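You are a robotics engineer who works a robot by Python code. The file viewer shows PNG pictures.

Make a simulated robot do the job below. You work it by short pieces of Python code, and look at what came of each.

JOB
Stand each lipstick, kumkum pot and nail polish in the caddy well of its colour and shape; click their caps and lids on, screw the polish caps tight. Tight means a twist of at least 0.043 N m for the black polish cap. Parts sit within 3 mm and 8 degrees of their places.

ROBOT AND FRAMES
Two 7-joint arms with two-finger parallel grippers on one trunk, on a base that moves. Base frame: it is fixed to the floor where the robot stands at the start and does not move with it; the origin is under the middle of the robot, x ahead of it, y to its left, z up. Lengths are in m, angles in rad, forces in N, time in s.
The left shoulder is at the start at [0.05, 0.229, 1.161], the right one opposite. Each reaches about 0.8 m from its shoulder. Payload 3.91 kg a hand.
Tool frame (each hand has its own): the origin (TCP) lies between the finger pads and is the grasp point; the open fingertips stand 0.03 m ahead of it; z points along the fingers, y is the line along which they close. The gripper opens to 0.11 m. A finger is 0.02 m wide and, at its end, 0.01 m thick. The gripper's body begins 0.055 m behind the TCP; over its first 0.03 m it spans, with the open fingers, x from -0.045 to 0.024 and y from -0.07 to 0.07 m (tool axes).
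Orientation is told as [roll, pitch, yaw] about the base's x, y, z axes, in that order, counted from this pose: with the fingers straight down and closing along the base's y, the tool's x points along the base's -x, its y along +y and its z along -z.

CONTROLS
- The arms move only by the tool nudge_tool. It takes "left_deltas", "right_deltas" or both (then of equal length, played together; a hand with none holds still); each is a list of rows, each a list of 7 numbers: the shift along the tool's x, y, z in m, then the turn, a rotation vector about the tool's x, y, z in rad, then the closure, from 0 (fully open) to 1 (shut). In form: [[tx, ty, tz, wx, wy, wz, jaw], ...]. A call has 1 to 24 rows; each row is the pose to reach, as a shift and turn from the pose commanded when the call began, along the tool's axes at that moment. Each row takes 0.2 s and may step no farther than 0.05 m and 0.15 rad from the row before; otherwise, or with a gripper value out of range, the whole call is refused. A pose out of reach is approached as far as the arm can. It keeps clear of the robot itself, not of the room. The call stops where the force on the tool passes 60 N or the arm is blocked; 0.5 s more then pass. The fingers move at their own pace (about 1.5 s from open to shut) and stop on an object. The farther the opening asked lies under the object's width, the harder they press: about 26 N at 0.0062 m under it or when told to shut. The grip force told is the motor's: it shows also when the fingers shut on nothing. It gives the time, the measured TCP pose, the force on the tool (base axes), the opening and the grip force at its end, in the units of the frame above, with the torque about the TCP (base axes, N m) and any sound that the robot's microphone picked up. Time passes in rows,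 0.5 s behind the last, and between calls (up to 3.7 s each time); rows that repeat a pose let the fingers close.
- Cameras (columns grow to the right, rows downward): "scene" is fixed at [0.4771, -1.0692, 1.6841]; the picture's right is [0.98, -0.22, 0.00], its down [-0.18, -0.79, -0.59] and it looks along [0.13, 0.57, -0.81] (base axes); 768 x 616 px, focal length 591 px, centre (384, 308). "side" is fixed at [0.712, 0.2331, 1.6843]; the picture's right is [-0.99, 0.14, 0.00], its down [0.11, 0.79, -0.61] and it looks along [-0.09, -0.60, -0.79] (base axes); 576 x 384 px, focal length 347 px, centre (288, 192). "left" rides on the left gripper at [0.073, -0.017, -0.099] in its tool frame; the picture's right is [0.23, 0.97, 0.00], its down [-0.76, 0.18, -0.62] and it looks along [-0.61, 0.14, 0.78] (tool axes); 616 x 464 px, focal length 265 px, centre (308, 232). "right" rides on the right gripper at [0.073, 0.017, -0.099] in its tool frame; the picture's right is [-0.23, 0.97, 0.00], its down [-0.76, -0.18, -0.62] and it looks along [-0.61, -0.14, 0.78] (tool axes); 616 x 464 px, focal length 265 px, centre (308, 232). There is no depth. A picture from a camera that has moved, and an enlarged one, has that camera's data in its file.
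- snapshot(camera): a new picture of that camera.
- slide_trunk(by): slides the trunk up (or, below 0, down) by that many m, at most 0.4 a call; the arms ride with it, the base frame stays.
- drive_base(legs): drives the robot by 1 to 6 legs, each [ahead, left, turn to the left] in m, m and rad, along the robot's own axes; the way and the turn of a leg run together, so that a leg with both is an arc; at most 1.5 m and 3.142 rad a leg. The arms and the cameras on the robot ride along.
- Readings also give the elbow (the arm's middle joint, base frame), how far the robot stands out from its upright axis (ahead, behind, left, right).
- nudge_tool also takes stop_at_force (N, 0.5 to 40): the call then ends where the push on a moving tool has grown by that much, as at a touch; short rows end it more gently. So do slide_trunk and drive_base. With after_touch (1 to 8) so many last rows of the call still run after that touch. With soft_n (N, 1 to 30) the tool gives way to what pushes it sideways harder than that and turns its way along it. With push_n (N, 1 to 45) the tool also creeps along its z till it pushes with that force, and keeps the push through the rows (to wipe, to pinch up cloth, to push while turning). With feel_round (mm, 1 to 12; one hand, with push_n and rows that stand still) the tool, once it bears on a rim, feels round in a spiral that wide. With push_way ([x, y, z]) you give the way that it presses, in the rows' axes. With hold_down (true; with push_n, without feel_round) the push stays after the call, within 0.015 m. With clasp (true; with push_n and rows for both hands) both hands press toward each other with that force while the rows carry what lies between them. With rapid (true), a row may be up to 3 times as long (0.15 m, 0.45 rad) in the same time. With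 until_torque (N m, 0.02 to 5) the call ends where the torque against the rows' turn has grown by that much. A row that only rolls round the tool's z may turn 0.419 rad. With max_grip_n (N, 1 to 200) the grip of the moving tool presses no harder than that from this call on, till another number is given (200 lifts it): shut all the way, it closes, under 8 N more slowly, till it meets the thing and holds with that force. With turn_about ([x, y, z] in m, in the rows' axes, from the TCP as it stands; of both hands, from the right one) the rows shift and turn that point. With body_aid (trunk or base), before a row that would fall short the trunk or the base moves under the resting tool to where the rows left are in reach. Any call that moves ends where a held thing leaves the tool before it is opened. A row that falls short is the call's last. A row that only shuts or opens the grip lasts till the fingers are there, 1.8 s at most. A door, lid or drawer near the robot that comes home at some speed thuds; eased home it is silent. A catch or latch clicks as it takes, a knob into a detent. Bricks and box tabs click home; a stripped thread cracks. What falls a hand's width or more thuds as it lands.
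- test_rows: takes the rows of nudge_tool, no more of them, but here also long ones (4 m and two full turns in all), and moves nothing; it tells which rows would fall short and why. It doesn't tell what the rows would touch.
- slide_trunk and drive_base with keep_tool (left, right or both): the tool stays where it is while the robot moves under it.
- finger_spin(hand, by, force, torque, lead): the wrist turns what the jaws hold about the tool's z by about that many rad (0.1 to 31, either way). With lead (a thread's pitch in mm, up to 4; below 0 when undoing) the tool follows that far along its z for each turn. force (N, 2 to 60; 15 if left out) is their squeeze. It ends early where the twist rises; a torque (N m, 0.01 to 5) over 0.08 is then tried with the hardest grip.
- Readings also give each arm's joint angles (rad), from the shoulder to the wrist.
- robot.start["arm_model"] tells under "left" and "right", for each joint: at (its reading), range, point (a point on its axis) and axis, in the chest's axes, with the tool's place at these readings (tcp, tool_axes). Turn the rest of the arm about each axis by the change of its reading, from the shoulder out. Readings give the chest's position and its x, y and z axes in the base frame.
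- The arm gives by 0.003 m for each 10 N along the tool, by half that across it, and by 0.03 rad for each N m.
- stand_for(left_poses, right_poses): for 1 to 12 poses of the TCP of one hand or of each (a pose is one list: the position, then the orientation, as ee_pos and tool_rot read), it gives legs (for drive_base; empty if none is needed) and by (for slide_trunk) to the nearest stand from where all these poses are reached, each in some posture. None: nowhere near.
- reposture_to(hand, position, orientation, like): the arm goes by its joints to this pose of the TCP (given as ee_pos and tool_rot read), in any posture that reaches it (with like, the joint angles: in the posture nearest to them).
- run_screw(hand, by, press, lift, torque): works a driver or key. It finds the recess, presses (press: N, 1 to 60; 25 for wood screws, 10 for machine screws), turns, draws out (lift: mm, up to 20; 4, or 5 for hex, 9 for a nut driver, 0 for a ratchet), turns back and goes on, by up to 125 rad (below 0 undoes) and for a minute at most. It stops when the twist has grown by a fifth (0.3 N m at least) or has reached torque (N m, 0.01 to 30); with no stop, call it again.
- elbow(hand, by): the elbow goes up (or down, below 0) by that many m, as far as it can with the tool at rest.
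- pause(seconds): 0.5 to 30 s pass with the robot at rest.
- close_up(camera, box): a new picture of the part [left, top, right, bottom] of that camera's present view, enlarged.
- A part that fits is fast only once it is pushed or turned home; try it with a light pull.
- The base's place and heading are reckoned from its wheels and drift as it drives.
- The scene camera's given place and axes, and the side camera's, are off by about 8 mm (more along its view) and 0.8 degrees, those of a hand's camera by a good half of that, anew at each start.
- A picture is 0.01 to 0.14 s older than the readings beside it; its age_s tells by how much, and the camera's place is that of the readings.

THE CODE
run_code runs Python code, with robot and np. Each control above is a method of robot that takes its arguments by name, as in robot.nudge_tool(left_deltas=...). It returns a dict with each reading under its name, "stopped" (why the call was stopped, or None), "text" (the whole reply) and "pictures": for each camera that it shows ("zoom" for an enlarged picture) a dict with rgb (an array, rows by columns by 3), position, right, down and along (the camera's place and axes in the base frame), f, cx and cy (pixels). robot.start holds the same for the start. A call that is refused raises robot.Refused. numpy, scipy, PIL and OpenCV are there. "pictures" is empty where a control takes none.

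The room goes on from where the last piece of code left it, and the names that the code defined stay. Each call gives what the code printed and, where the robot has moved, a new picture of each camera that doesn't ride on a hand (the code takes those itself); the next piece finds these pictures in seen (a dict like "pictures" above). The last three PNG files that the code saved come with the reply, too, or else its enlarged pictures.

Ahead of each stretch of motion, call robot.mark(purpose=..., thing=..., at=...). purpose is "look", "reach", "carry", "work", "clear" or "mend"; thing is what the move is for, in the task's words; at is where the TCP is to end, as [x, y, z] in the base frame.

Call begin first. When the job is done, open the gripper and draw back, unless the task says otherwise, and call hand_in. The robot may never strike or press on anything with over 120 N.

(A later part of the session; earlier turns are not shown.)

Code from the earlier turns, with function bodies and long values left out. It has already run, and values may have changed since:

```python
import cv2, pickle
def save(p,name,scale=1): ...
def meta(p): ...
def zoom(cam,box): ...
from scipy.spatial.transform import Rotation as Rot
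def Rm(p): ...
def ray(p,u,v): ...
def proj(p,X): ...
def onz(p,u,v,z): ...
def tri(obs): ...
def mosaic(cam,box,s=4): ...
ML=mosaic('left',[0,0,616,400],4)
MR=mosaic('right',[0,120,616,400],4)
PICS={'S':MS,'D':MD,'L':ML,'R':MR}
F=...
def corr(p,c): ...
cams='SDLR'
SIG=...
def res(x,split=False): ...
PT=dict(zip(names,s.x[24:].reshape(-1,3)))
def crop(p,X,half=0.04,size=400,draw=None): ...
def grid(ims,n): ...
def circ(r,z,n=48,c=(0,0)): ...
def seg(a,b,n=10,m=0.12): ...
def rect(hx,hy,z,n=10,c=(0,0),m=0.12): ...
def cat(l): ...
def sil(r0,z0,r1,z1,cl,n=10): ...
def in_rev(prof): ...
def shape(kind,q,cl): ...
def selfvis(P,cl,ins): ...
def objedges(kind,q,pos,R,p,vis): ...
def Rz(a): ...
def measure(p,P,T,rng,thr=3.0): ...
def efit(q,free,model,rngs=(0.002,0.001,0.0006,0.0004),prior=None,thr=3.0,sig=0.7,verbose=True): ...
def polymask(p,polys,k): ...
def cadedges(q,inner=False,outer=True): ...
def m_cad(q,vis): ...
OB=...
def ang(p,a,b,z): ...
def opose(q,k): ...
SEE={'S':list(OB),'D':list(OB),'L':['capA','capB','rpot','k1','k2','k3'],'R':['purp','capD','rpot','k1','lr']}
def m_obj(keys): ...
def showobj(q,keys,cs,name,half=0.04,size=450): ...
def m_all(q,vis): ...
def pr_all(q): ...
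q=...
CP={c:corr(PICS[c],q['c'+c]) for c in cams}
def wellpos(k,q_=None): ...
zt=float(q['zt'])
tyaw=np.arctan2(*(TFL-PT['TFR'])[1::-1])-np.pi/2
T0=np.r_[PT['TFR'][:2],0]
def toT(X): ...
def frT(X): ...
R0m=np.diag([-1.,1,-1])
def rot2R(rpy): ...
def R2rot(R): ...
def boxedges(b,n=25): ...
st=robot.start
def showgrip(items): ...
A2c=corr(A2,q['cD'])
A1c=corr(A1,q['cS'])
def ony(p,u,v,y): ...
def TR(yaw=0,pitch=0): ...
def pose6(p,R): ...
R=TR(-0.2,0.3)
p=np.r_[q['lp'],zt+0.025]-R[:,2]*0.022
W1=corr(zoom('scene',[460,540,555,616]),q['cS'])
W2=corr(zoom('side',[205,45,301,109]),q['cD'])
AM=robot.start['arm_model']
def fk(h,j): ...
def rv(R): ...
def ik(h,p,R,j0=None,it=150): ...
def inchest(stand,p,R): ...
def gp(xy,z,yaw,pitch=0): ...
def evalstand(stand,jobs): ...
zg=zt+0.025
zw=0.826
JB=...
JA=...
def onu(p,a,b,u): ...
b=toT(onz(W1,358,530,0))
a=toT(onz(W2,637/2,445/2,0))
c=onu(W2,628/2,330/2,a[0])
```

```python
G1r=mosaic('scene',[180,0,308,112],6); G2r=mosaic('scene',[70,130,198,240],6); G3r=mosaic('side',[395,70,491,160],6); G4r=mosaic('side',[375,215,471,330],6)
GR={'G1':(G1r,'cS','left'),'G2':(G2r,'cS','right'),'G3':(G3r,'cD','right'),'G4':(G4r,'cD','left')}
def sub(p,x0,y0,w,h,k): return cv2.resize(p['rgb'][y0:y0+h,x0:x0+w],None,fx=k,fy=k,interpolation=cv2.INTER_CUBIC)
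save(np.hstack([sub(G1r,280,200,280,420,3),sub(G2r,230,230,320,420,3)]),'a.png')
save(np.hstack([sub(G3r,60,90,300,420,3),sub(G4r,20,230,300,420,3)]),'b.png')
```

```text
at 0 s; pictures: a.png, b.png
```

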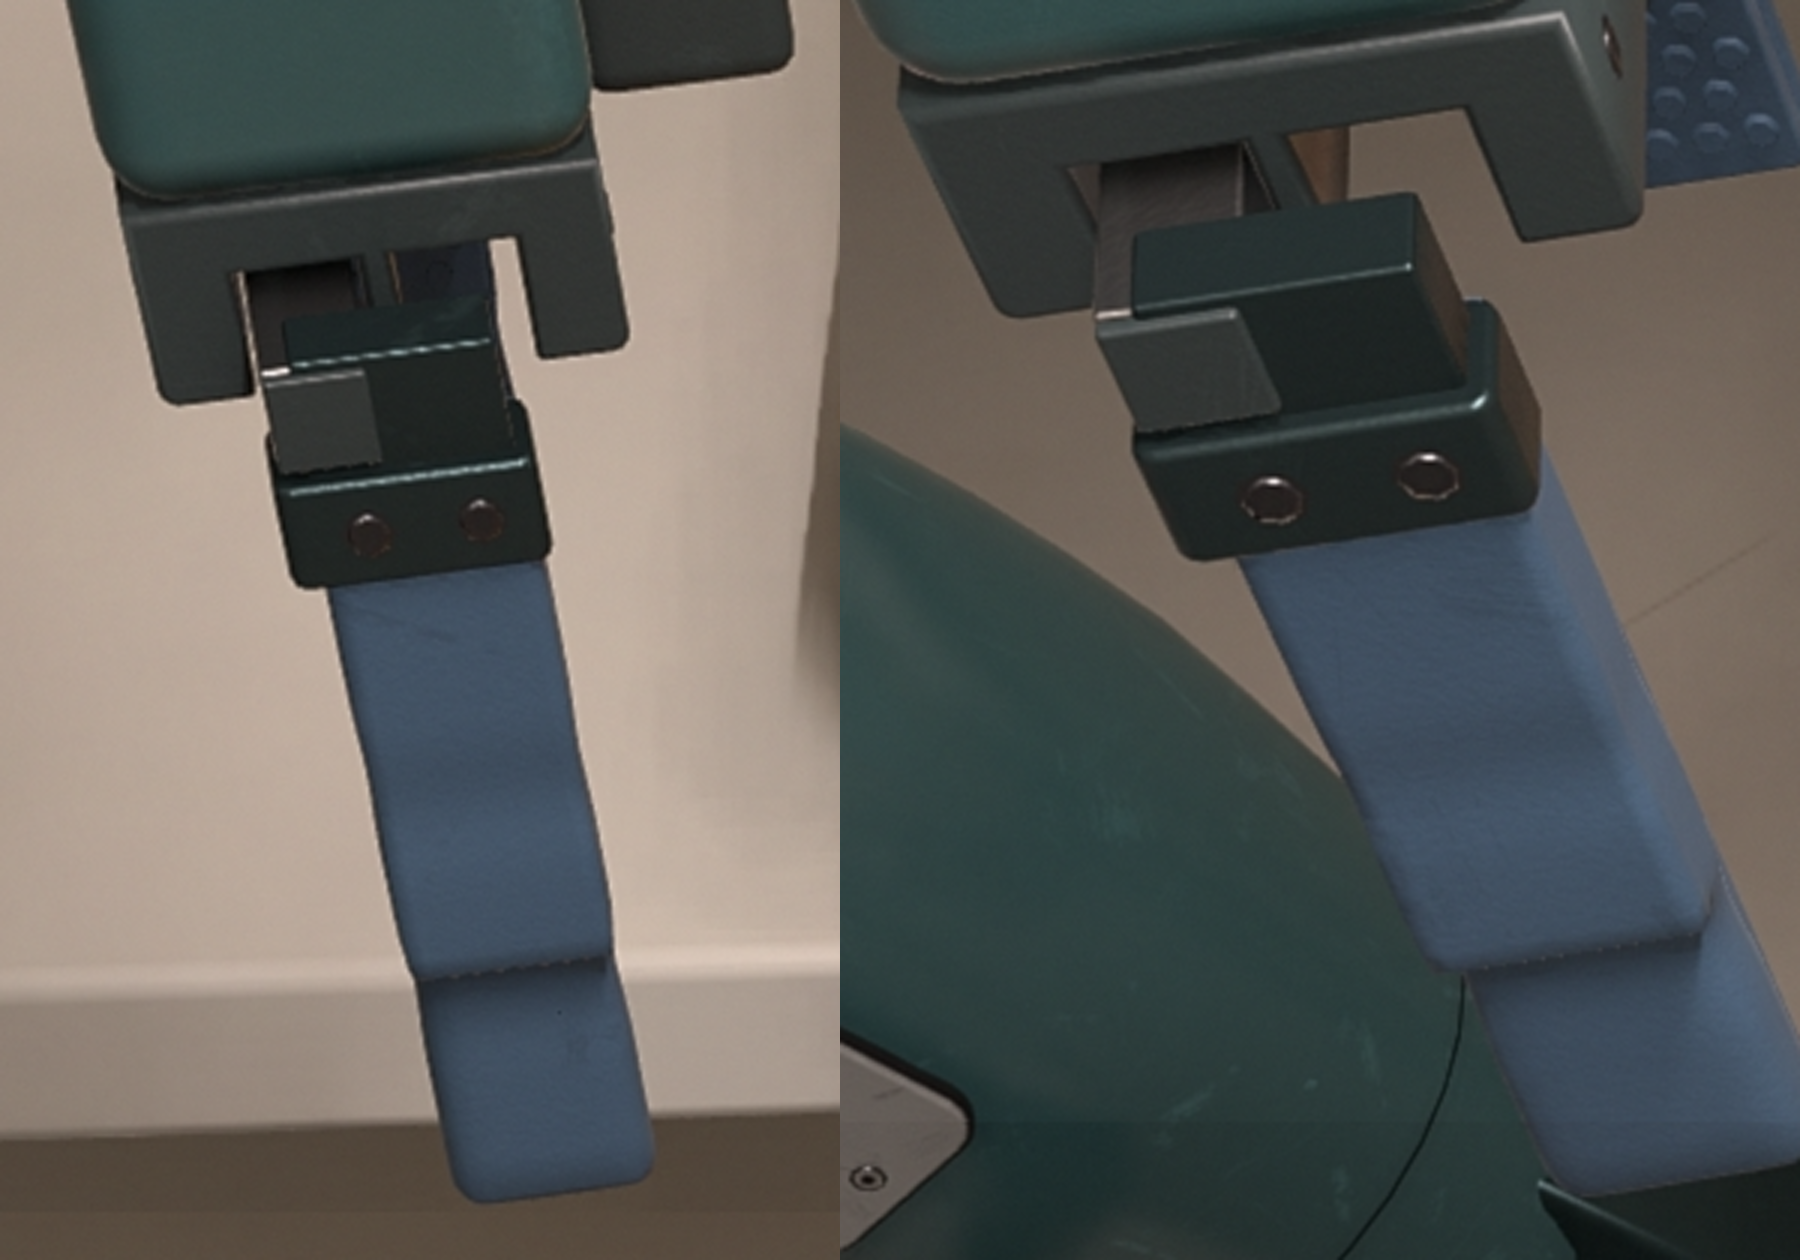

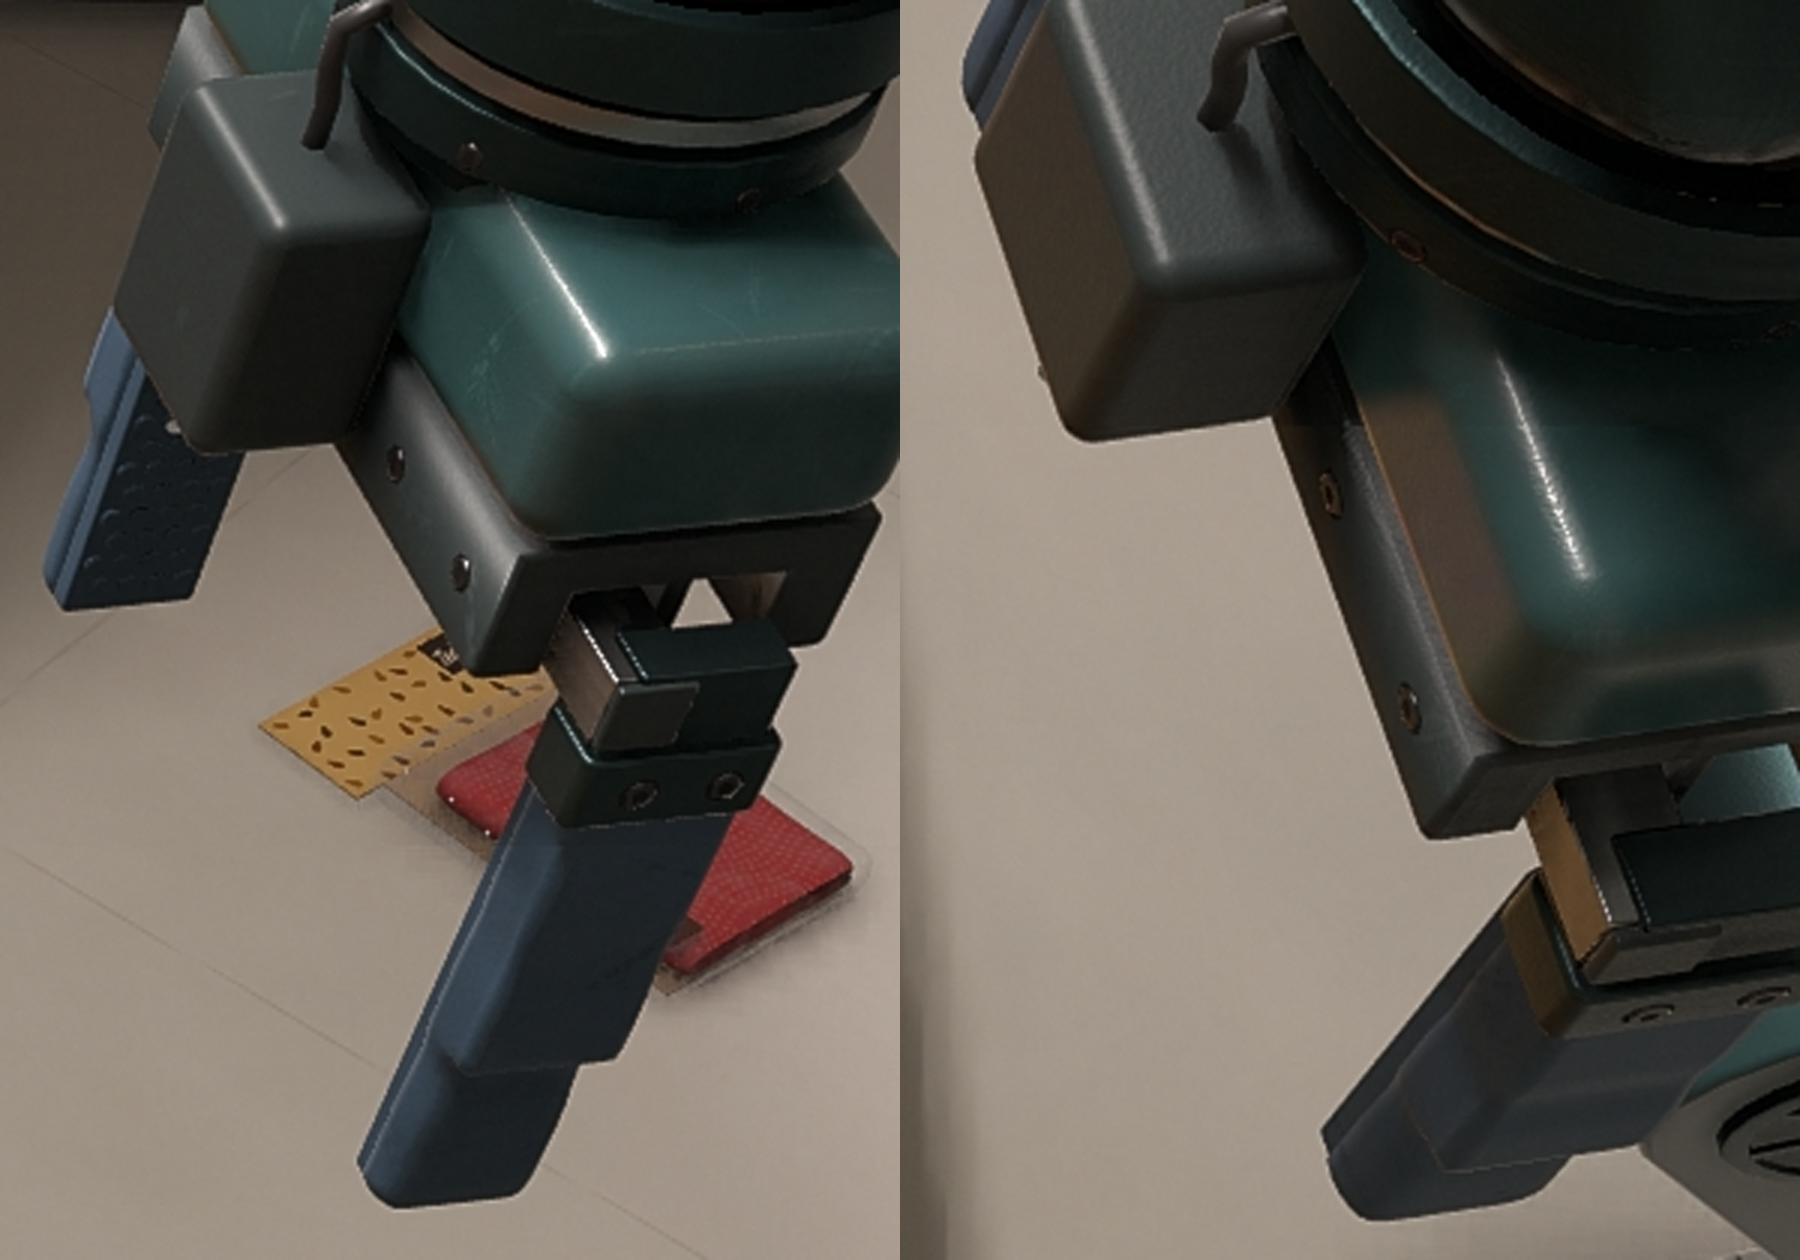

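```python
def nomcam(h):
    s=1 if h=='right' else -1
    return dict(position=np.array([.0730,.0171*s,-.099]),right=np.array([-.22785*s,.9737,0]),down=np.array([-.76185,-.17815*s,-.62275]),along=np.array([-.6063,-.142*s,.7824]))
HK={'left':'cL','right':'cR'}
def handcam(p,h,t,R,c):
    n=corr(nomcam(h),c); o=dict(p); o['position']=t+R@n['position']
    for k in('right','down','along'): o[k]=R@n[k]
    return o
def tool_from_cam(p,h):
    n=nomcam(h); R=Rm(p).T@Rm(n); return p['position']-R@n['position'],R
def avgpose(a,b,w=0.5,wr=0.5): return a[0]*(1-w)+b[0]*w, a[1]@Rot.from_rotvec(wr*rv(a[1].T@b[1])).as_matrix()
TP0={h:avgpose((np.array(st[h+'_ee_pos']),rot2R(st[h+'_tool_rot'])),tool_from_cam(p,h),0.5,0.7) for h,p in(('left',ML),('right',MR))}
def dpose(P,d): return P[0]+d[:3],Rot.from_rotvec(d[3:]).as_matrix()@P[1]
OFF={'G1':(280,200,0),'G2':(230,230,840),'G3':(60,90,0),'G4':(20,230,900)}
GO=[('G1','s',1,-1,369,535),('G1','s',-1,-1,482,520),('G2','s',1,-1,1273,499),('G2','s',-1,-1,1429,476),('G3','s',-1,1,640,793),('G3','s',1,1,727,787),('G4','s',-1,1,1648,1015),('G4','s',1,1,1764,997),
('G3','b1',-1,1,396,463),('G3','b2',-1,1,462,571),('G4','b1',-1,1,1329,493),('G4','b2',-1,1,1408,707),('G2','b2',-1,-1,1611,45),
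('L','b2',1,-1,137,905),('L','b1',1,-1,487,945),('L','b1',1,1,1181,1023),('L','b2',1,1,1416,1050),('R','b2',1,-1,183,719),('R','b1',1,-1,421,687),('R','b1',1,1,1123,594),('R','b2',1,1,1477,549),
('G3','f',-1,-1,64,611),('G3','f',1,-1,191,599),('G4','f',-1,1,1320,1133),('L','f',1,-1,522,447),('L','f',-1,-1,526,542),('L','f',1,1,1124,575),('L','f',-1,1,1085,651),('R','f',1,-1,549,237),('R','f',-1,-1,594,314),('R','f',1,1,1152,102),('R','f',-1,1,1153,200),
('G1','c',1,-1,165,407),('G1','c',-1,-1,632,346),('G2','c',1,-1,1003,322),('G2','c',-1,-1,1643,224),('G3','c',-1,1,470,678),('G3','c',1,1,824,643),('G4','c',-1,1,1426,841),('L','c',1,-1,88,778),('L','c',1,1,1437,959),('R','c',1,-1,168,630),('R','c',1,1,1540,420)]
q.update(gs=[.006,.072,-.05],gb=[.0245,.025,.043,-.065],gf=[.0095,.055,.03],gc=[.024,.052,-.055],dleft=np.zeros(6),dright=np.zeros(6))
def gres(q,show=False):
    r=[]
    for g,k,sx,sy,u,v in GO:
        X={'s':q['gs'],'f':q['gf'],'c':q['gc'],'b1':q['gb'][[0,1,3]],'b2':q['gb'][[0,2,3]]}[k]*[sx,sy,1]
        if g in 'LR':
            h='left' if g=='L' else 'right'; p=handcam(PICS[g],h,np.zeros(3),np.eye(3),q['c'+g]); uv=np.array([u,v])/0.7
        else:
            p0,ck,h=GR[g]; p=corr(p0,q[ck]); t,R=dpose(TP0[h],q['d'+h]); X=t+R@X; o=OFF[g]; uv=np.array([(u-o[2])/3+o[0],v/3+o[1]])
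        e=(proj(p,X)-uv)*((X-p['position'])@p['along'])/p['f']
        if show: print(g,k,sx,sy,(e*1000).round(2),end=' | ')
        r+=list(e/(0.0002 if k[0] in 'sb' else 0.0004))
    return np.array(r)
def camq(q,c):
    if c in 'SD': return corr(PICS[c],q['c'+c])
    h='left' if c=='L' else 'right'; return handcam(PICS[c],h,*dpose(TP0[h],q['d'+h]),q['c'+c])
def m_all(q,vis):
    out=[];P,T=cadedges(q)
    for c in cams:
        p=camq(q,c); out.append((p,P,T,np.ones(len(P),bool)))
        for k in SEE[c]: out.append((p,*objedges(OB[k],q,*opose(q,k),p,vis)))
    return out
def pr_all(q): return np.concatenate([q['c'+c]/SIG[c] for c in cams]+[gres(q),(q['gf'][1:]-[.055,.03])/[.0004,.0007],(q['gc'][[0,2]]-[.024,-.055])/.0005]+[q['d'+h]/([.0004]*3+[.0007]*3) for h in('left','right')])
FREE0=['cad','w','ro']+['c'+c for c in cams]+list(OB)+['lipS','capS','potS','lidS','botS','kS','zt','zk','gs','gb','gf','gc','dleft','dright']
q['lipS']=np.array([.0099,.031,.0075,.0505,.006])
q,inf=efit(q,FREE0,m_all,rngs=(0.0005,0.0005,0.0004,0.0004),prior=pr_all)
gres(q,True);print()
for k,v in q.items(): print(k,v,(inf['sd'][k]*1000).round(1) if k in('cad','cL','cR','zt') else '')
```

```text
n 6841/7254 med 0.21 px 0.082 mm
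G1 s 1 -1 [-0.01  0.02] | G1 s -1 -1 [0.02 0.08] | G2 s 1 -1 [-0.12  0.03] | G2 s -1 -1 [-0.08 -0.05] | G3 s -1 1 [0.03 0.12] | G3 s 1 1 [-0.09 -0.2 ] | G4 s -1 1 [-0.02 -0.01] | G4 s 1 1 [-0.01  0.06] | G3 b1 -1 1 [ 0.01 -0.01] | G3 b2 -1 1 [-0.12  0.1 ] | G4 b1 -1 1 [0.16 0.07] | G4 b2 -1 1 [0.   0.02] | G2 b2 -1 -1 [ 0.14 -0.03] | L b2 1 -1 [ 0.03 -0.11] | L b1 1 -1 [ 0.03 -0.08] | L b1 1 1 [-0.09  0.07] | L b2 1 1 [-0.08  0.1 ] | R b2 1 -1 [-0.07  0.01] | R b1 1 -1 [-0.02  0.06] | R b1 1 1 [-0.02  0.11] | R b2 1 1 [0.   0.01] | G3 f -1 -1 [ 0.   -0.03] | G3 f 1 -1 [ 0.   -0.09] | G4 f -1 1 [ 0.04 -0.37] | L f 1 -1 [-0.03  0.08] | L f -1 -1 [0.12 0.14] | L f 1 1 [ 0.17 -0.04] | L f -1 1 [-0.26 -0.14] | R f 1 -1 [ 0.04 -0.17] | R f -1 -1 [ 0.18 -0.19] | R f 1 1 [0.19 0.04] | R f -1 1 [-0.02 -0.11] | G1 c 1 -1 [-0.08 -0.03] | G1 c -1 -1 [-0.13  0.21] | G2 c 1 -1 [-0.19 -0.14] | G2 c -1 -1 [ 0.11 -0.07] | G3 c -1 1 [0.07 0.  ] | G3 c 1 1 [-0.01  0.  ] | G4 c -1 1 [-0.37  0.03] | L c 1 -1 [ 0.03 -0.14] | L c 1 1 [0.47 0.24] | R c 1 -1 [ 0.16 -0.23] | R c 1 1 [-0.12 -0.06] | 
cad [ 0.6103 -0.1941  0.8079 -0.1925] [95.3 95.3  0.7  4.4]
w [[-0.0655 -0.0942]
 [-0.0656  0.0006]
 [-0.0657  0.0954]
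 [-0.0037 -0.1101]
 [-0.0037 -0.0362]
 [-0.0038  0.0376]
 [-0.0039  0.1114]
 [ 0.0621 -0.094 ]
 [ 0.0621  0.0008]
 [ 0.062   0.0955]] 
ro [0.0288 0.0189 0.024 ] 
ri [0.021 0.011 0.016] 
cS [ 0.0023  0.0026 -0.0018 -0.0113  0.0002 -0.0062] 
cD [ 0.      0.0002  0.0133 -0.0008 -0.002  -0.0008] 
cL [ 0.0054 -0.0049  0.0074  0.0031 -0.0046  0.0018] [0.1 0.3 0.4 0.9 1.  0.9]
cR [ 0.0027 -0.0032  0.0092 -0.0037 -0.0005 -0.0091] [0.1 0.3 0.4 0.8 0.8 0.9]
lipS [0.0099 0.0315 0.0075 0.0503 0.0054] 
capS [0.0101 0.0414 0.009 ] 
potS [0.0199 0.0276 0.0174 0.0348 0.0149] 
lidS [0.0204 0.0096 0.0074 0.0206 0.0277] 
botS [0.0147 0.0351 0.0064 0.0466 0.004 ] 
kS [0.0098 0.0084 0.0347] 
zt 0.7809767792151612 [0.7]
zk 0.8069089608216865 
lo [ 0.9272 -0.1857] 
lp [ 0.9252 -0.2389] 
lr [ 0.6635 -0.7163] 
lb [ 0.6848 -0.8695] 
capA [ 0.4687 -0.2142] 
capB [ 0.4829 -0.1235] 
capC [ 0.4785 -0.6926] 
capD [ 0.4687 -0.8465] 
rpot [0.5267 0.0213] 
gpot [ 0.7774 -0.3403] 
ypot [ 0.5399 -0.8309] 
lid1 [ 0.8106 -0.7601] 
lid2 [ 0.728  -0.8101] 
lid3 [ 0.7851 -0.8809] 
purp [ 0.3898 -0.8238  0.022 ] 
blue [ 0.6507 -0.7611 -0.4115] 
pink [ 0.8653 -0.3682 -0.5602] 
k1 [0.6235 0.0302] 
k2 [0.6726 0.0216] 
k3 [0.7218 0.013 ] 
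gs [ 0.0055  0.0713 -0.0487] 
gb [ 0.0233  0.0251  0.0457 -0.0641] 
gf [0.0096 0.0556 0.0297] 
gc [ 0.0228  0.055  -0.0552] 
dleft [ 0.0002  0.      0.0006 -0.0002 -0.0001  0.0002] 
dright [-0.0002  0.     -0.0005  0.0001 -0.0002  0.0001]
at 0 s; pictures: none, as the robot has not moved
```

```python
def pr_all(q): return np.concatenate([q['c'+c]/SIG[c] for c in cams]+[gres(q),(q['gf'][1:]-[.0553,.03])/[.0005,.003],(q['gc'][[2]]-[-.055])/.003]+[q['d'+h]/([.0004]*3+[.0007]*3) for h in('left','right')])
q,inf=efit(q,FREE0,m_all,rngs=(0.0004,0.0004),prior=pr_all)
for k in('cad','cS','cD','cL','cR','zt','gf','gc'): print(k,q[k],(inf['sd'][k]*1000).round(1))
def refresh():
    global CP,zt,tyaw,T0,ENV0,TIP,zc
    CP={c:camq(q,c) for c in cams}; zt=float(q['zt']); TIP=float(q['gf'][2])+0.0003; zc=float(q['cad'][2])
    t2=lambda a,b: tri([(CP['S'],a[0]*2,a[1]*2),(CP['D'],*b)])[0]
    FR=t2((32,1580),(1238,116)); FL=onz(CP['S'],161*2,64*2,zt); tyaw=np.arctan2(*(FL-FR)[1::-1])-np.pi/2; T0=np.r_[FR[:2],0]
    ENV0={'table':('box',frT([.2575,.605,zt-.02]),tyaw,[.2575,.605,.02]),'wall':('box',frT([.629,.6,1.2]),tyaw,[.1,2,1.2]),'caddy':('box',np.r_[q['cad'][:2],zc-.0135],q['cad'][3],[.1,.15,.0135]),
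      'rack':('box',np.r_[q['k2'],zt+.013],tyaw,[.08,.03,.013]),'slab':('box',frT([.378,.84,zt+.012]),tyaw-.04,[.056,.195,.013]),'counter':('box',frT([-.3,1.55,.47]),tyaw,[.9,.33,.47])}
    tc=[t2(F[n]['S'],F[n]['D']) for n in('tFR','tFL','tBL','tBR')]; ENV0['tray']=('box',np.r_[np.mean(tc,0)[:2],zt+.007],np.arctan2(*(tc[3]-tc[0])[1::-1]),[.21,.155,.007])
    for n,(a,b) in {'post1':((669,338),(503,945)),'post2':((654,207),(443,1260)),'post3':((641,94),(360,1628))}.items(): ENV0[n]=('cap',t2(a,b),0.0275+(0.003 if n=='post2' else 0))
    ENV0['stack']=('cyl',ENV0['post2'][1],0.036,zt+.1)
    for n,(a,b) in {'goldb':((394.5,1297),(978,187)),'redb':((581,1298),(831,201)),'greenb':((206,1317),(1126,206)),'pinkb':((759,819),(571,514))}.items():
        X=t2(a,b); ENV0[n]=('cyl',X,0.034,X[2]+(0 if n in('goldb','pinkb') else .001))
refresh(); print(tyaw,T0,TIP); print({k:(toT(v[1]),v[3]-zt) for k,v in ENV0.items() if v[0]=='cyl'})
STATE={k:None for k in OB}   # None: at start; 'held'; or (pos,R)
DIM={'lip':(.01,.068),'cap':(.0102,.042),'pot':(.02,.035),'lid':(.0205,.029),'kcap':(.01,.035),'bot':(.015,.047)}
def curpose(k): return opose(q,k) if STATE[k] is None else STATE[k]
def env(skip=()):
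    E={k:v for k,v in ENV0.items() if k not in skip}
    for k in OB:
        if k in skip or isinstance(STATE[k],str): continue
        p,R=curpose(k); r,h=DIM[OB[k]]
        E[k]=('box',p+[0,0,h/2],np.arctan2(R[1,0],R[0,0]),[r,r,h/2]) if OB[k]=='bot' else ('cyl',p,r,p[2]+h)
    return E
def sdf(o,X):
    if o[0]=='box':
        d=np.abs((X-o[1])@Rz(o[2]))-o[3]
    elif o[0]=='cyl':
        d=np.c_[np.linalg.norm(X[:,:2]-o[1][:2],axis=1)-o[2],X[:,2]-o[3]]
    else:
        Y=X-o[1]; Y[:,2]=np.maximum(Y[:,2],0); return np.linalg.norm(Y,axis=1)-o[2]
    return np.linalg.norm(np.maximum(d,0),axis=1)+np.minimum(d.max(1),0)
def boxpts(b,s=0.006):
    g=[np.linspace(b[2*i],b[2*i+1],max(2,int(abs(b[2*i+1]-b[2*i])/s)+2)) for i in range(3)]
    G=np.stack(np.meshgrid(*g,indexing='ij'),-1); m=np.ones(G.shape[:3],bool); m[1:-1,1:-1,1:-1]=False; return G[m]
def gboxes(h,o):
    z=TIP; B={}
    for s in(1,-1):
        y=lambda a,b:tuple(sorted((s*(o/2+a),s*(o/2+b))))
        B['tip%d'%s]=(-.0103,.0103,*y(0,.0105),z-.022,z); B['fing%d'%s]=(-.011,.011,*y(0,.016),z-.075,z-.02); B['carr%d'%s]=(-.0125,.0125,*y(0,.017),z-.1,z-.073)
    B['body']=(-.024,.024,-.056,.056,z-.138,z-.085); B['conn']=(-.046,-.024,-.018,.018,z-.145,z-.1)
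    return B
_sph=np.random.RandomState(0).randn(400,3);_sph/=np.linalg.norm(_sph,axis=1)[:,None]
_gc={}
def gcloud(h,o):
    key=(h,round(o,3),round(TIP,4))
    if key not in _gc:
        C={k:boxpts(b,0.004 if k[:3]=='tip' else 0.008) for k,b in gboxes(h,round(o,3)).items()}
        n=nomcam(h); C['cam']=boxpts((-.017,.017,-.016,.016,-.034,-.006))@Rm(n)+n['position']
        C['brk']=np.vstack([seg((.03,n['position'][1]*.4+b,-.14+a),(.08,n['position'][1]+b,-.117+a),8,0)[0] for a in(-.007,.007) for b in(-.008,.008)])
        C['flange']=np.vstack([circ(.038,z,24)[0] for z in(-.11,-.125,-.14,-.155)]); C['wrist']=_sph*.058+[0,0,-.19]
        _gc[key]=(np.vstack(list(C.values())),np.concatenate([[k]*len(v) for k,v in C.items()]))
    return _gc[key]
def clearance(h,poses,opens,skip=(),held=None,sub=3,top=4):
    E=env(skip); best={}
    opens=np.broadcast_to(opens,len(poses))
    for i in range(len(poses)):
        for w in (np.arange(sub)/sub if i<len(poses)-1 else [0]):
            i2=min(i+1,len(poses)-1); t,R=avgpose(poses[i],poses[i2],w,w); C,lab=gcloud(h,opens[i]*(1-w)+opens[i2]*w)
            if held is not None: C=np.vstack([C,held]); lab=np.r_[lab,['held']*len(held)]
            X=C@R.T+t
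            for k,o in E.items():
                if o[0]!='box' and np.linalg.norm(o[1][:2]-t[:2])>0.25: continue
                d=sdf(o,X); a=d.argmin()
                if d[a]<best.get(k,(9,))[0]: best[k]=(round(float(d[a]),4),str(lab[a]),round(i+float(w),1))
    return sorted([(v[0],k,v[1],v[2]) for k,v in best.items()])[:top]
def grasp(base,hz,yaw,pitch=0,ov=0.007):
    # lowest finger corner hz over base; pad centre on the axis ov above that
    R=TR(np.radians(yaw),np.radians(pitch)); a=np.radians(pitch)
    ztip=base[2]+hz+0.0095*abs(np.sin(a)); zcn=base[2]+hz+ov+0.005*abs(np.sin(a))
    return np.r_[base[:2],zcn]+R[:,2]*((zcn-ztip)/np.cos(a)-TIP),R
standA=(-0.205,0.50,-0.15,1.16)
for k,ys in(('lp',(-30,-20,10,20,30)),('lo',(-20,-12,-5,5))):
    for pt in(10,14,18):
        for yw in ys:
            P=grasp(curpose(k)[0],.017,yw,pt); j,e=ik('left',*inchest(standA,*P)); pts=fk('left',j)[2]
            print(k,pt,yw,clearance('left',[P],.034,skip=(k,'table'),top=3),'e %.3f r %.3f j7 %.2f'%(e,np.linalg.norm(pts[5]-pts[1]),j[6]))
G1=corr(mosaic('scene',[160,0,288,102],6),q['cS']); G3=corr(mosaic('side',[400,25,496,160],6),q['cD'])
ims=[]
for p,h in((G1,'left'),(G3,'right')):
    t,R=TP0[h]; C,lab=gcloud(h,.11); ims.append(crop(p,t+[-0.02,0,0.1],0.15,900,C@R.T+t))
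save(grid(ims,2),'a.png')
```

```text
n 6867/7255 med 0.21 px 0.082 mm
cad [ 0.6103 -0.194   0.8109 -0.1924] [95.3 95.3  1.7  4.4]
cS [ 0.0024  0.0009 -0.0042 -0.0113  0.0003 -0.0062] [0.9 1.1 1.9 0.3 0.6 0.8]
cD [ 0.0001 -0.0016  0.0109 -0.0008 -0.002  -0.0008] [0.7 1.1 1.6 0.3 0.6 0.8]
cL [ 0.0053 -0.003   0.005   0.0031 -0.0047  0.0018] [0.1 1.  1.2 0.9 1.  0.9]
cR [ 0.0027 -0.0013  0.0068 -0.0036 -0.0005 -0.009 ] [0.1 1.  1.2 0.8 0.8 0.9]
zt 0.7840160442188029 [1.7]
gf [0.0096 0.0557 0.0267] [0.1 0.2 1.6]
gc [ 0.0227  0.0551 -0.0582] [0.1 0.2 1.6]
-0.17566460565585018 [ 0.3169 -0.8612  0.    ] 0.027030124804217175
{'stack': (array([0.3795, 0.8456, 0.8958]), 0.09999999999999998), 'goldb': (array([0.1743, 0.1135, 0.8119]), np.float64(0.027860262086322862)), 'redb': (array([0.2673, 0.113 , 0.7974]), np.float64(0.014382608053979729)), 'greenb': (array([0.0799, 0.1128, 0.7986]), np.float64(0.015627844546630798)), 'pinkb': (array([0.3976, 0.3879, 0.8058]), np.float64(0.021773815461626822))}
lp 10 -30 [(0.0022, 'wall', 'body', 0.0), (0.0049, 'post1', 'cam', 0.0), (0.0067, 'lo', 'fing1', 0.0)] e 0.089 r 0.597 j7 -2.97
lp 10 -20 [(-0.0117, 'post1', 'cam', 0.0), (0.0054, 'lo', 'fing1', 0.0), (0.0054, 'wall', 'conn', 0.0)] e 0.046 r 0.595 j7 -2.97
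lp 10 10 [(-0.0104, 'post1', 'cam', 0.0), (0.0071, 'wall', 'conn', 0.0), (0.0102, 'lo', 'fing1', 0.0)] e 0.000 r 0.593 j7 -2.60
lp 10 20 [(0.0054, 'wall', 'conn', 0.0), (0.0075, 'post1', 'cam', 0.0), (0.0093, 'lo', 'fing1', 0.0)] e 0.000 r 0.595 j7 -2.42
lp 10 30 [(0.0022, 'wall', 'body', 0.0), (0.01, 'lo', 'fing1', 0.0), (0.026, 'post1', 'cam', 0.0)] e 0.000 r 0.598 j7 -2.25
lp 14 -30 [(0.0043, 'lo', 'fing1', 0.0), (0.006, 'post1', 'cam', 0.0), (0.0072, 'wall', 'body', 0.0)] e 0.077 r 0.586 j7 -2.97
lp 14 -20 [(-0.0139, 'post1', 'cam', 0.0), (0.0044, 'lo', 'fing1', 0.0), (0.0121, 'wall', 'conn', 0.0)] e 0.031 r 0.582 j7 -2.97
lp 14 10 [(-0.0133, 'post1', 'cam', 0.0), (0.0102, 'lo', 'fing1', 0.0), (0.0141, 'wall', 'conn', 0.0)] e 0.000 r 0.580 j7 -2.49
lp 14 20 [(0.0059, 'post1', 'cam', 0.0), (0.0094, 'lo', 'fing1', 0.0), (0.0121, 'wall', 'conn', 0.0)] e 0.000 r 0.582 j7 -2.30
lp 14 30 [(0.0072, 'wall', 'body', 0.0), (0.0107, 'lo', 'fing1', 0.0), (0.0245, 'post1', 'cam', 0.0)] e 0.000 r 0.586 j7 -2.13
lp 18 -30 [(0.0022, 'lo', 'fing1', 0.0), (0.008, 'post1', 'cam', 0.0), (0.0122, 'wall', 'body', 0.0)] e 0.068 r 0.575 j7 -2.97
lp 18 -20 [(-0.0119, 'post1', 'cam', 0.0), (0.0041, 'lo', 'fing1', 0.0), (0.0185, 'wall', 'tip1', 0.0)] e 0.018 r 0.571 j7 -2.97
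lp 18 10 [(-0.015, 'post1', 'cam', 0.0), (0.0102, 'lo', 'fing1', 0.0), (0.0213, 'wall', 'conn', 0.0)] e 0.000 r 0.567 j7 -2.38
lp 18 20 [(0.0043, 'post1', 'cam', 0.0), (0.0097, 'lo', 'fing1', 0.0), (0.0185, 'wall', 'tip-1', 0.0)] e 0.000 r 0.571 j7 -2.19
lp 18 30 [(0.0115, 'lo', 'fing1', 0.0), (0.0122, 'wall', 'body', 0.0), (0.0216, 'post1', 'body', 0.0)] e 0.000 r 0.576 j7 -2.02
lo 10 -20 [(0.0106, 'post2', 'cam', 0.0), (0.0116, 'lp', 'fing-1', 0.0), (0.0127, 'wall', 'conn', 0.0)] e 0.060 r 0.591 j7 -2.97
lo 10 -12 [(0.0096, 'lp', 'fing-1', 0.0), (0.014, 'wall', 'conn', 0.0), (0.0218, 'post1', 'cam', 0.0)] e 0.026 r 0.589 j7 -2.97
lo 10 -5 [(0.0091, 'post1', 'cam', 0.0), (0.0092, 'lp', 'fing-1', 0.0), (0.0157, 'wall', 'conn', 0.0)] e 0.000 r 0.588 j7 -2.96
lo 10 5 [(-0.006, 'post1', 'cam', 0.0), (0.0102, 'lp', 'fing-1', 0.0), (0.0157, 'wall', 'conn', 0.0)] e 0.000 r 0.588 j7 -2.76
lo 14 -20 [(0.0082, 'post2', 'cam', 0.0), (0.0125, 'lp', 'fing-1', 0.0), (0.0143, 'stack', 'cam', 0.0)] e 0.048 r 0.579 j7 -2.97
lo 14 -12 [(0.0102, 'lp', 'fing-1', 0.0), (0.021, 'wall', 'conn', 0.0), (0.0228, 'post1', 'cam', 0.0)] e 0.011 r 0.577 j7 -2.97
lo 14 -5 [(0.0087, 'post1', 'cam', 0.0), (0.0094, 'lp', 'fing-1', 0.0), (0.0228, 'wall', 'conn', 0.0)] e 0.000 r 0.575 j7 -2.87
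lo 14 5 [(-0.0107, 'post1', 'cam', 0.0), (0.0102, 'lp', 'fing-1', 0.0), (0.0228, 'wall', 'conn', 0.0)] e 0.000 r 0.574 j7 -2.66
lo 18 -20 [(0.0063, 'post2', 'cam', 0.0), (0.0066, 'stack', 'cam', 0.0), (0.0135, 'lp', 'fing-1', 0.0)] e 0.038 r 0.568 j7 -2.97
lo 18 -12 [(0.0109, 'lp', 'fing-1', 0.0), (0.0192, 'post1', 'body', 0.0), (0.0204, 'stack', 'cam', 0.0)] e 0.000 r 0.565 j7 -2.96
lo 18 -5 [(0.0098, 'lp', 'fing-1', 0.0), (0.0103, 'post1', 'cam', 0.0), (0.0234, 'stack', 'body', 0.0)] e 0.000 r 0.563 j7 -2.79
lo 18 5 [(-0.0109, 'post1', 'cam', 0.0), (0.0102, 'lp', 'fing-1', 0.0), (0.0177, 'stack', 'body', 0.0)] e 0.000 r 0.562 j7 -2.56
at 0 s; pictures: a.png
```

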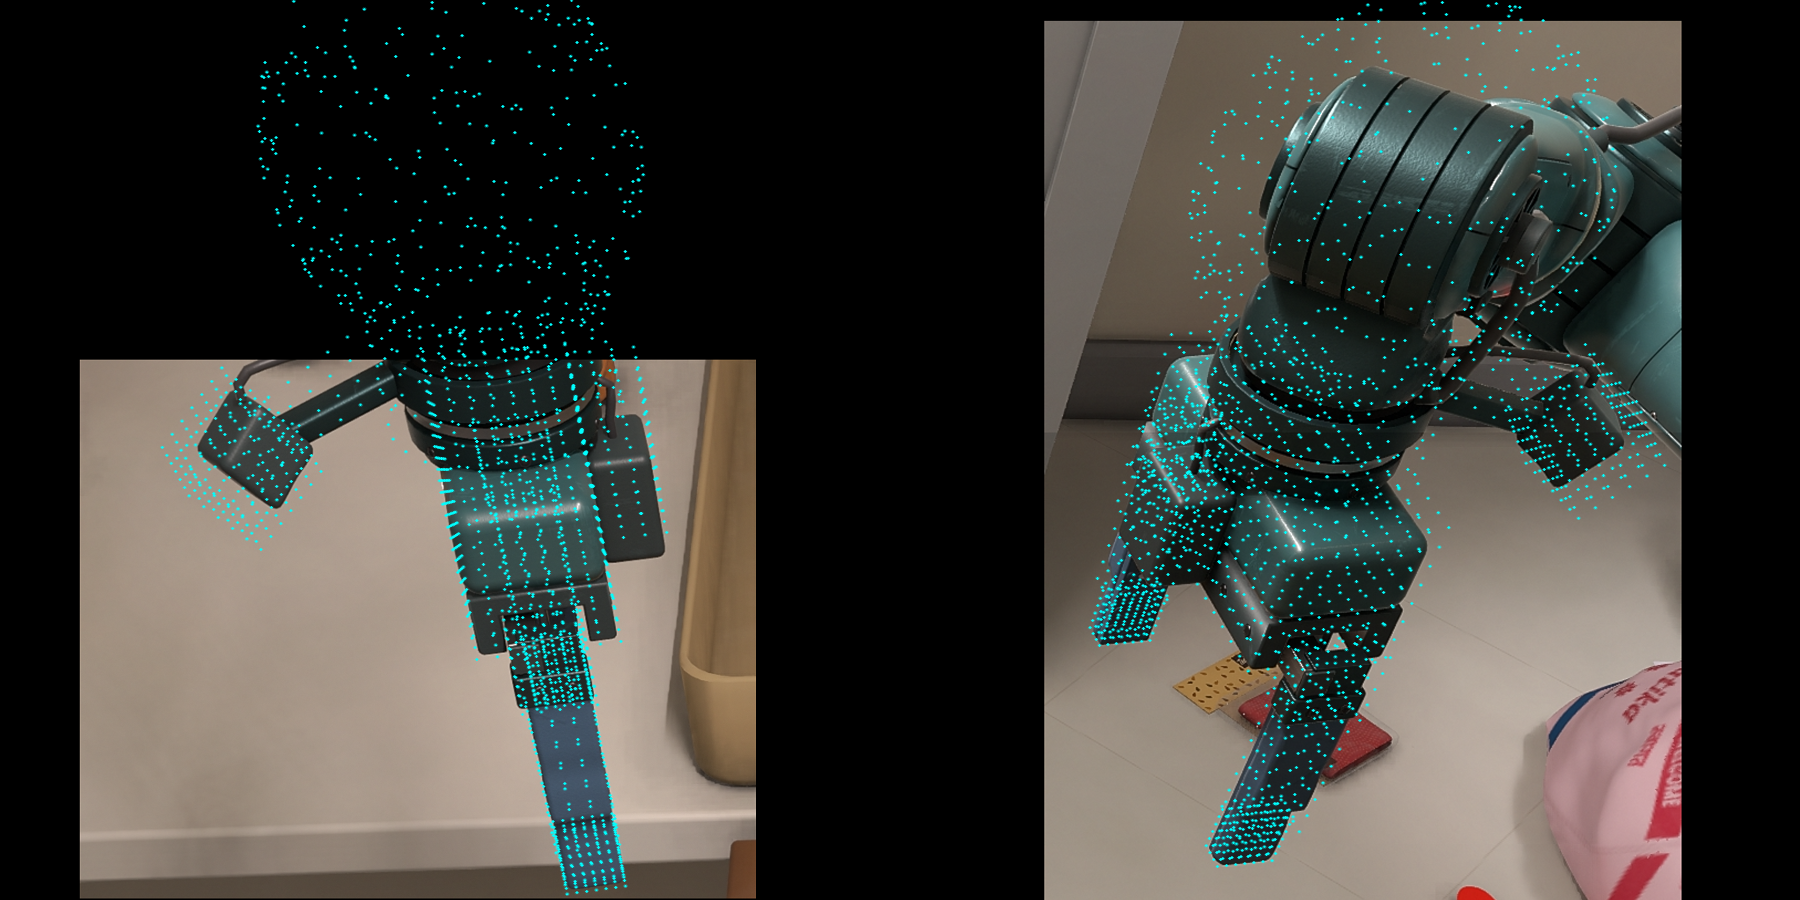

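```python
from scipy.interpolate import BSpline
def jaw(o): return float(np.clip(1-o/0.11,0,1))
def mkrows(P0,poses,opens):
    opens=np.broadcast_to(opens,len(poses)); rows=[]; pw=np.zeros(3)
    for (p,R),o in zip(poses,opens):
        w=rv(P0[1].T@R); n=np.linalg.norm(w)
        if n>1e-6: w=min([w/n*(n+2*np.pi*k) for k in(-2,-1,0,1)],key=lambda a:np.linalg.norm(a-pw))
        pw=w; rows.append([round(float(a),6) for a in np.r_[P0[1].T@(p-P0[0]),w,jaw(o)]])
    return rows
def sstep(x): x=np.clip(x,0,1); return x*x*(3-2*x)
def yawof(R): 
    y=R[:,1]; return (np.arctan2(y[1],y[0])-np.pi/2-tyaw+np.pi)%(2*np.pi)-np.pi
def path(P0,vias,P1,rot=(0.1,0.9),vmax=0.046,wmax=0.14,ramp=(2.5,3.5),dyaw=None,nmin=1):
    C=np.array([P0[0]]+list(vias)+[P1[0]]); k=min(2,len(C)-1); n=len(C)
    X=BSpline(np.r_[[0]*k,np.linspace(0,1,n-k+1),[1]*k],C,k)(np.linspace(0,1,600))
    s=np.r_[0,np.cumsum(np.linalg.norm(np.diff(X,axis=0),axis=1)+1e-9)]; x=np.clip((s/s[-1]-rot[0])/(rot[1]-rot[0]),0,1); f=0.6*x+0.4*sstep(x)
    dy=(yawof(P1[1])-yawof(P0[1])+np.pi)%(2*np.pi)-np.pi
    if dyaw is not None: dy+=2*np.pi*round((dyaw-dy)/(2*np.pi))
    w=rv(P0[1].T@Rz(-dy)@P1[1]); A=np.linalg.norm(P0[1]@w+[0,0,dy])
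    c=np.r_[0,np.cumsum(np.maximum(np.diff(s)/vmax,np.diff(f)*A/wmax))]
    N=max(nmin,int(np.ceil(c[-1]+sum(ramp)/2))); t=np.linspace(0,N,N*40+1)
    v=np.minimum(1,np.minimum(t/ramp[0],(N-t)/ramp[1])); d=np.r_[0,np.cumsum(v[1:]+v[:-1])]; d=(d/d[-1]*c[-1])[40::40]
    out=[]
    for a in d:
        ff=np.interp(a,c,f); out.append((np.array([np.interp(a,c,X[:,i]) for i in range(3)]),Rz(dy*ff)@P0[1]@Rot.from_rotvec(w*ff).as_matrix()))
    return out
def atz(p,z): return np.r_[p[0],p[1],z]
def emul(stand,h,poses,now=None):
    # test poses as if the robot stood at `stand`
    r=now or LAST; Rc=np.array(r['chest axes']).T; pc=np.array(r['chest position'])
    P0=(np.array(r[h+'_ee_pos']),rot2R(r[h+'_tool_rot'])); Q=[]
    for P in poses:
        p,R=inchest(stand,*P); Q.append((pc+Rc@p,Rc@R))
    return robot.test_rows(**{h+'_deltas':mkrows(P0,Q,0.05)})['text']
LAST=robot.start
def wfloor(k): return wellpos(k)-[0,0,0.0152]
def up(P,z): return (P[0]+[0,0,z],P[1])
standA=(-0.195,0.56,-0.15,1.1607)
S=[]
for k,w,yw,pt,yw2 in(('gpot','g',0,0,30),('lp','lp',28,17,45),('lo','lo',-11,17,30),('rpot','r',45,0,45)):
    a=grasp(curpose(k)[0],.017,yw,pt); b=grasp(wfloor(w),.017,yw2,pt); S+=[up(a,.14),a,up(a,.14),up(b,.1),b,up(b,.1)]
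    evalstand(standA,[('left',k,a),('left','w'+w,b)])
print(emul(standA,'left',S))
```

```text
l gpot    err 0.0000 reach 0.528 [ 1.39  0.36 -1.76  1.18 -1.63  1.28 -2.14] [0.19 0.82 1.1 ]
l wg      err 0.0000 reach 0.301 [ 1.37  0.61 -1.88  2.24 -1.97  1.35 -0.76] [0.17 0.9  1.1 ]
l lp      err 0.0000 reach 0.574 [ 1.38  0.39 -1.75  0.83 -1.82  1.14 -1.95] [0.19 0.84 1.1 ]
l wlp     err 0.0000 reach 0.275 [ 1.12  1.25 -1.66  2.34 -2.3   1.46 -1.  ] [0.03 1.05 1.11]
l lo      err 0.0000 reach 0.554 [ 1.36  0.64 -1.7   1.   -1.69  0.98 -2.76] [0.16 0.91 1.1 ]
l wlo     err 0.0000 reach 0.338 [ 1.54  0.38 -2.03  2.1  -2.04  1.42 -0.63] [0.19 0.83 1.14]
l rpot    err 0.0000 reach 0.251 [ 0.55  1.82 -1.36  2.43 -2.09  0.9  -1.39] [-0.09  1.08  1.21]
l wr      err 0.0000 reach 0.264 [ 1.19  1.01 -1.73  2.38 -2.06  1.4  -0.78] [0.09 1.   1.09]
Traceback (most recent call last):
  File "code20", line 44, in <module>
    print(emul(standA,'left',S))
          ~~~~^^^^^^^^^^^^^^^^^
  File "code20", line 35, in emul
    return robot.test_rows(**{h+'_deltas':mkrows(P0,Q,0.05)})['text']
           ~~~~~~~~~~~~~~~^^^^^^^^^^^^^^^^^^^^^^^^^^^^^^^^^^^
Refused: row 22 goes too far
at 0 s; pictures: scene, side
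```

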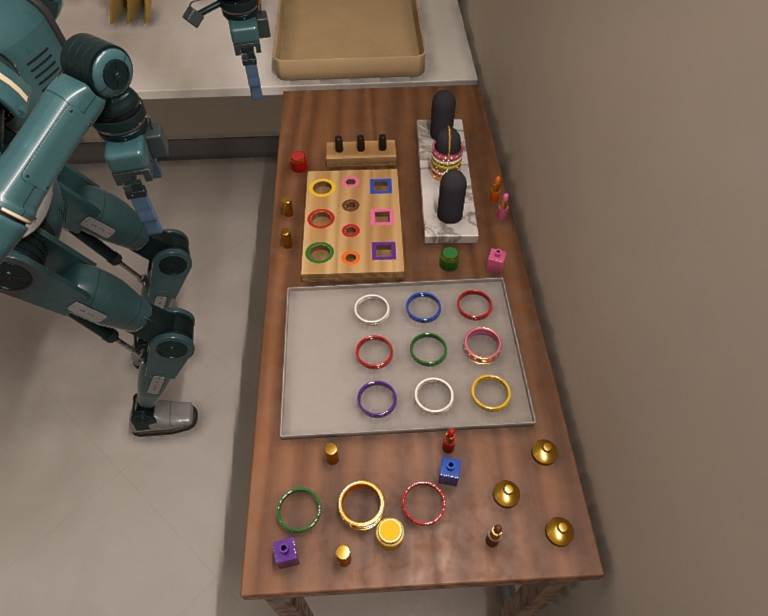

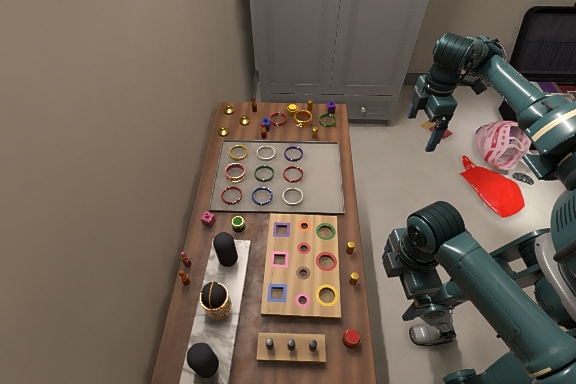

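```python
standA=(-0.20,0.55,-0.15,1.1607)
S=[]
for k,w,yw,pt,yw2 in(('gpot','g',0,0,30),('lp','lp',28,17,50),('lo','lo',-11,17,30)):
    a=grasp(curpose(k)[0],.017,yw,pt); b=grasp(wfloor(w),.017,yw2,pt); S+=[up(a,.14),a,up(a,.14),up(b,.1),b,up(b,.1)]
print(emul(standA,'left',S))
standB=(-0.19,0.52,0.45,1.1607)
def seq(L):
    S=[]
    for k,w,yw,pt,yw2 in L:
        a=grasp(curpose(k)[0],.017,yw,pt); b=grasp(wfloor(w),.017 if OB[k] in('pot','lip','bot') else .045,yw2,pt); S+=[up(a,.08),a,up(b,.08),b]
    return S
for L in ([('pink','pink',-22,0,-1),('ypot','y',-48,0,-30)],[('lr','lr',-90,0,-45),('blue','blue',-104,0,-91)],[('lb','lb',-60,0,-45),('purp','pur',-79,0,-91)],[('lid1','y',-20,8,0),('lid3','g',-25,8,0)],[('capC','lo',-60,0,-30),('capD','lr',-60,0,-30)]):
    print(L);print(emul(standB,'right',seq(L)))
for L in ([('rpot','r',30,0,30),('capA','lb',30,0,30),('capB','lp',30,0,30)],[('k3','pur',90,0,0),('k2','pink',90,0,0),('k1','blue',90,0,0)]):
    print(L);print(emul(standB,'left',seq(L)))
```

```text
every row is in reach
[('pink', 'pink', -22, 0, -1), ('ypot', 'y', -48, 0, -30)]
right hand would fall short: row 3, 4, 5, 6, 7, 8 (row 3: the arm would meet the other arm; short by 0.093 m and 0.14 rad; another posture of the arm reaches the last pose; with body_aid the robot looks for a place from which the rows are in reach)
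[('lr', 'lr', -90, 0, -45), ('blue', 'blue', -104, 0, -91)]
right hand would fall short: row 7, 8 (row 7: the arm would meet the other arm; short by 0.193 m and 0.07 rad; the last pose is in reach with the trunk moved by 0.05 m; with body_aid the robot looks for a place from which the rows are in reach)
[('lb', 'lb', -60, 0, -45), ('purp', 'pur', -79, 0, -91)]
right hand would fall short: row 3, 4, 5, 6, 7 (row 3: the arm would meet the other arm; short by 0.097 m and 0.035 rad; another posture of the arm reaches the last pose; with body_aid the robot looks for a place from which the rows are in reach)
[('lid1', 'y', -20, 8, 0), ('lid3', 'g', -25, 8, 0)]
every row is in reach
[('capC', 'lo', -60, 0, -30), ('capD', 'lr', -60, 0, -30)]
right hand would fall short: row 3, 5, 7 (row 3: joint 4 at its end (1 is at the shoulder); short by 0.337 m and 0.419 rad; another posture of the arm reaches the last pose; with body_aid the robot looks for a place from which the rows are in reach)
[('rpot', 'r', 30, 0, 30), ('capA', 'lb', 30, 0, 30), ('capB', 'lp', 30, 0, 30)]
every row is in reach
[('k3', 'pur', 90, 0, 0), ('k2', 'pink', 90, 0, 0), ('k1', 'blue', 90, 0, 0)]
every row is in reach
at 0 s; pictures: scene, side
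```

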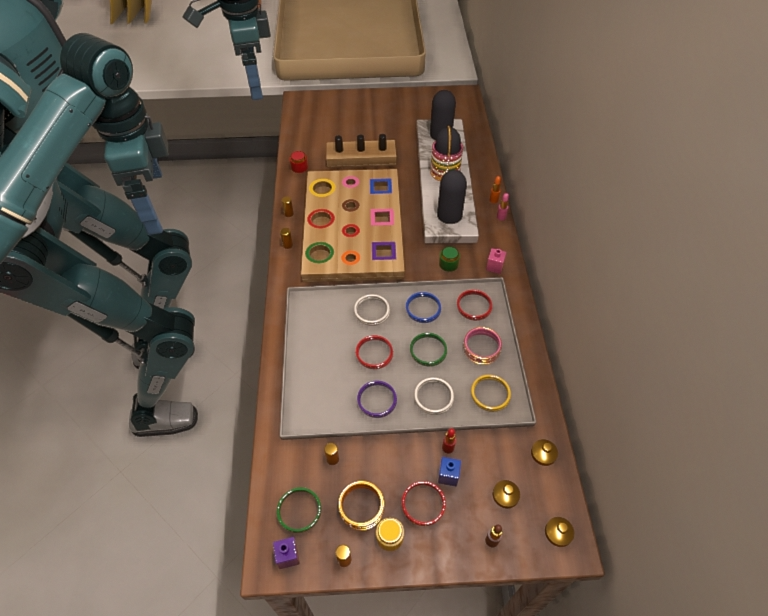

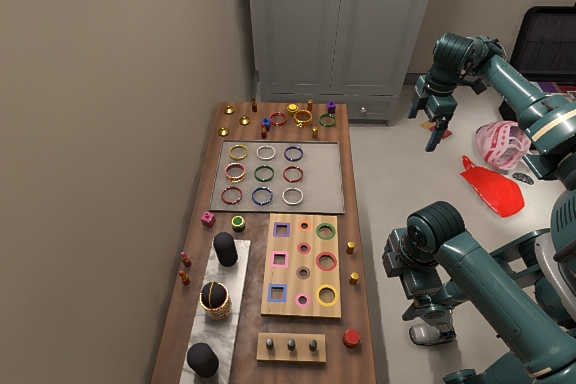

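```python
def twistleg(frm,to):
    # frm,to: (x,y,heading) in world
    d=Rz(frm[2]).T@np.r_[np.array(to[:2])-frm[:2],0]; th=to[2]-frm[2]
    V=np.array([[np.sin(th),-(1-np.cos(th))],[1-np.cos(th),np.sin(th)]])/th if abs(th)>1e-6 else np.eye(2)
    return [float(a) for a in np.r_[np.linalg.solve(V,d[:2]),th]]
pa=frT([standA[0],standA[1],0]); leg=twistleg(np.zeros(3),(pa[0],pa[1],tyaw+standA[2])); print(leg,pa)
robot.mark(purpose='reach',thing='green kumkum pot',at=[float(a) for a in pa+Rz(leg[2])@np.array(st['left_ee_pos'])])
LAST=robot.drive_base(legs=[leg]); print(LAST['text'])
```

```text
[0.26053324555948776, -0.24696154942588017, -0.3256646056558502] [ 0.2161 -0.2847  0.    ]
clock: 3.1
left_ee_pos: [0.6566, -0.4392, 1.0586]
left_tool_rot: [-0.001, -0.001, -0.325]
left_ft_force: [-0.7, -0.2, -0.6]
left_torque: [-0.01, 0.0, -0.01]
left_opening: 0.1101
left_grasp_force: 0.1
left_joint angles: [1.833, 0.201, -1.642, 1.442, -1.314, 1.587, -1.908]
left_elbow: [0.632, -0.1412, 1.2357]
right_ee_pos: [0.3775, -0.7267, 1.1045]
right_tool_rot: [-0.002, 0.0, -0.323]
right_ft_force: [0.2, 0.4, -0.2]
right_torque: [-0.01, 0.02, -0.02]
right_opening: 0.1097
right_grasp_force: 0.1
right_joint angles: [1.093, 1.506, -0.56, 2.215, -1.255, 2.009, -2.379]
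right_elbow: [0.1273, -0.824, 1.1606]
trunk travel left (down, up): [-0.381, 0.122]
robot x, y, heading: [0.2164, -0.2907, -0.322]
stands out: [0.51, 0.295, 0.33, 0.602]
chest position: [0.2161, -0.287, 1.1606]
chest axes: [[0.9478, -0.3188, -0.0002], [0.3188, 0.9478, 0.0002], [0.0001, -0.0003, 1.0]]
at 3 s; pictures: scene, side
```

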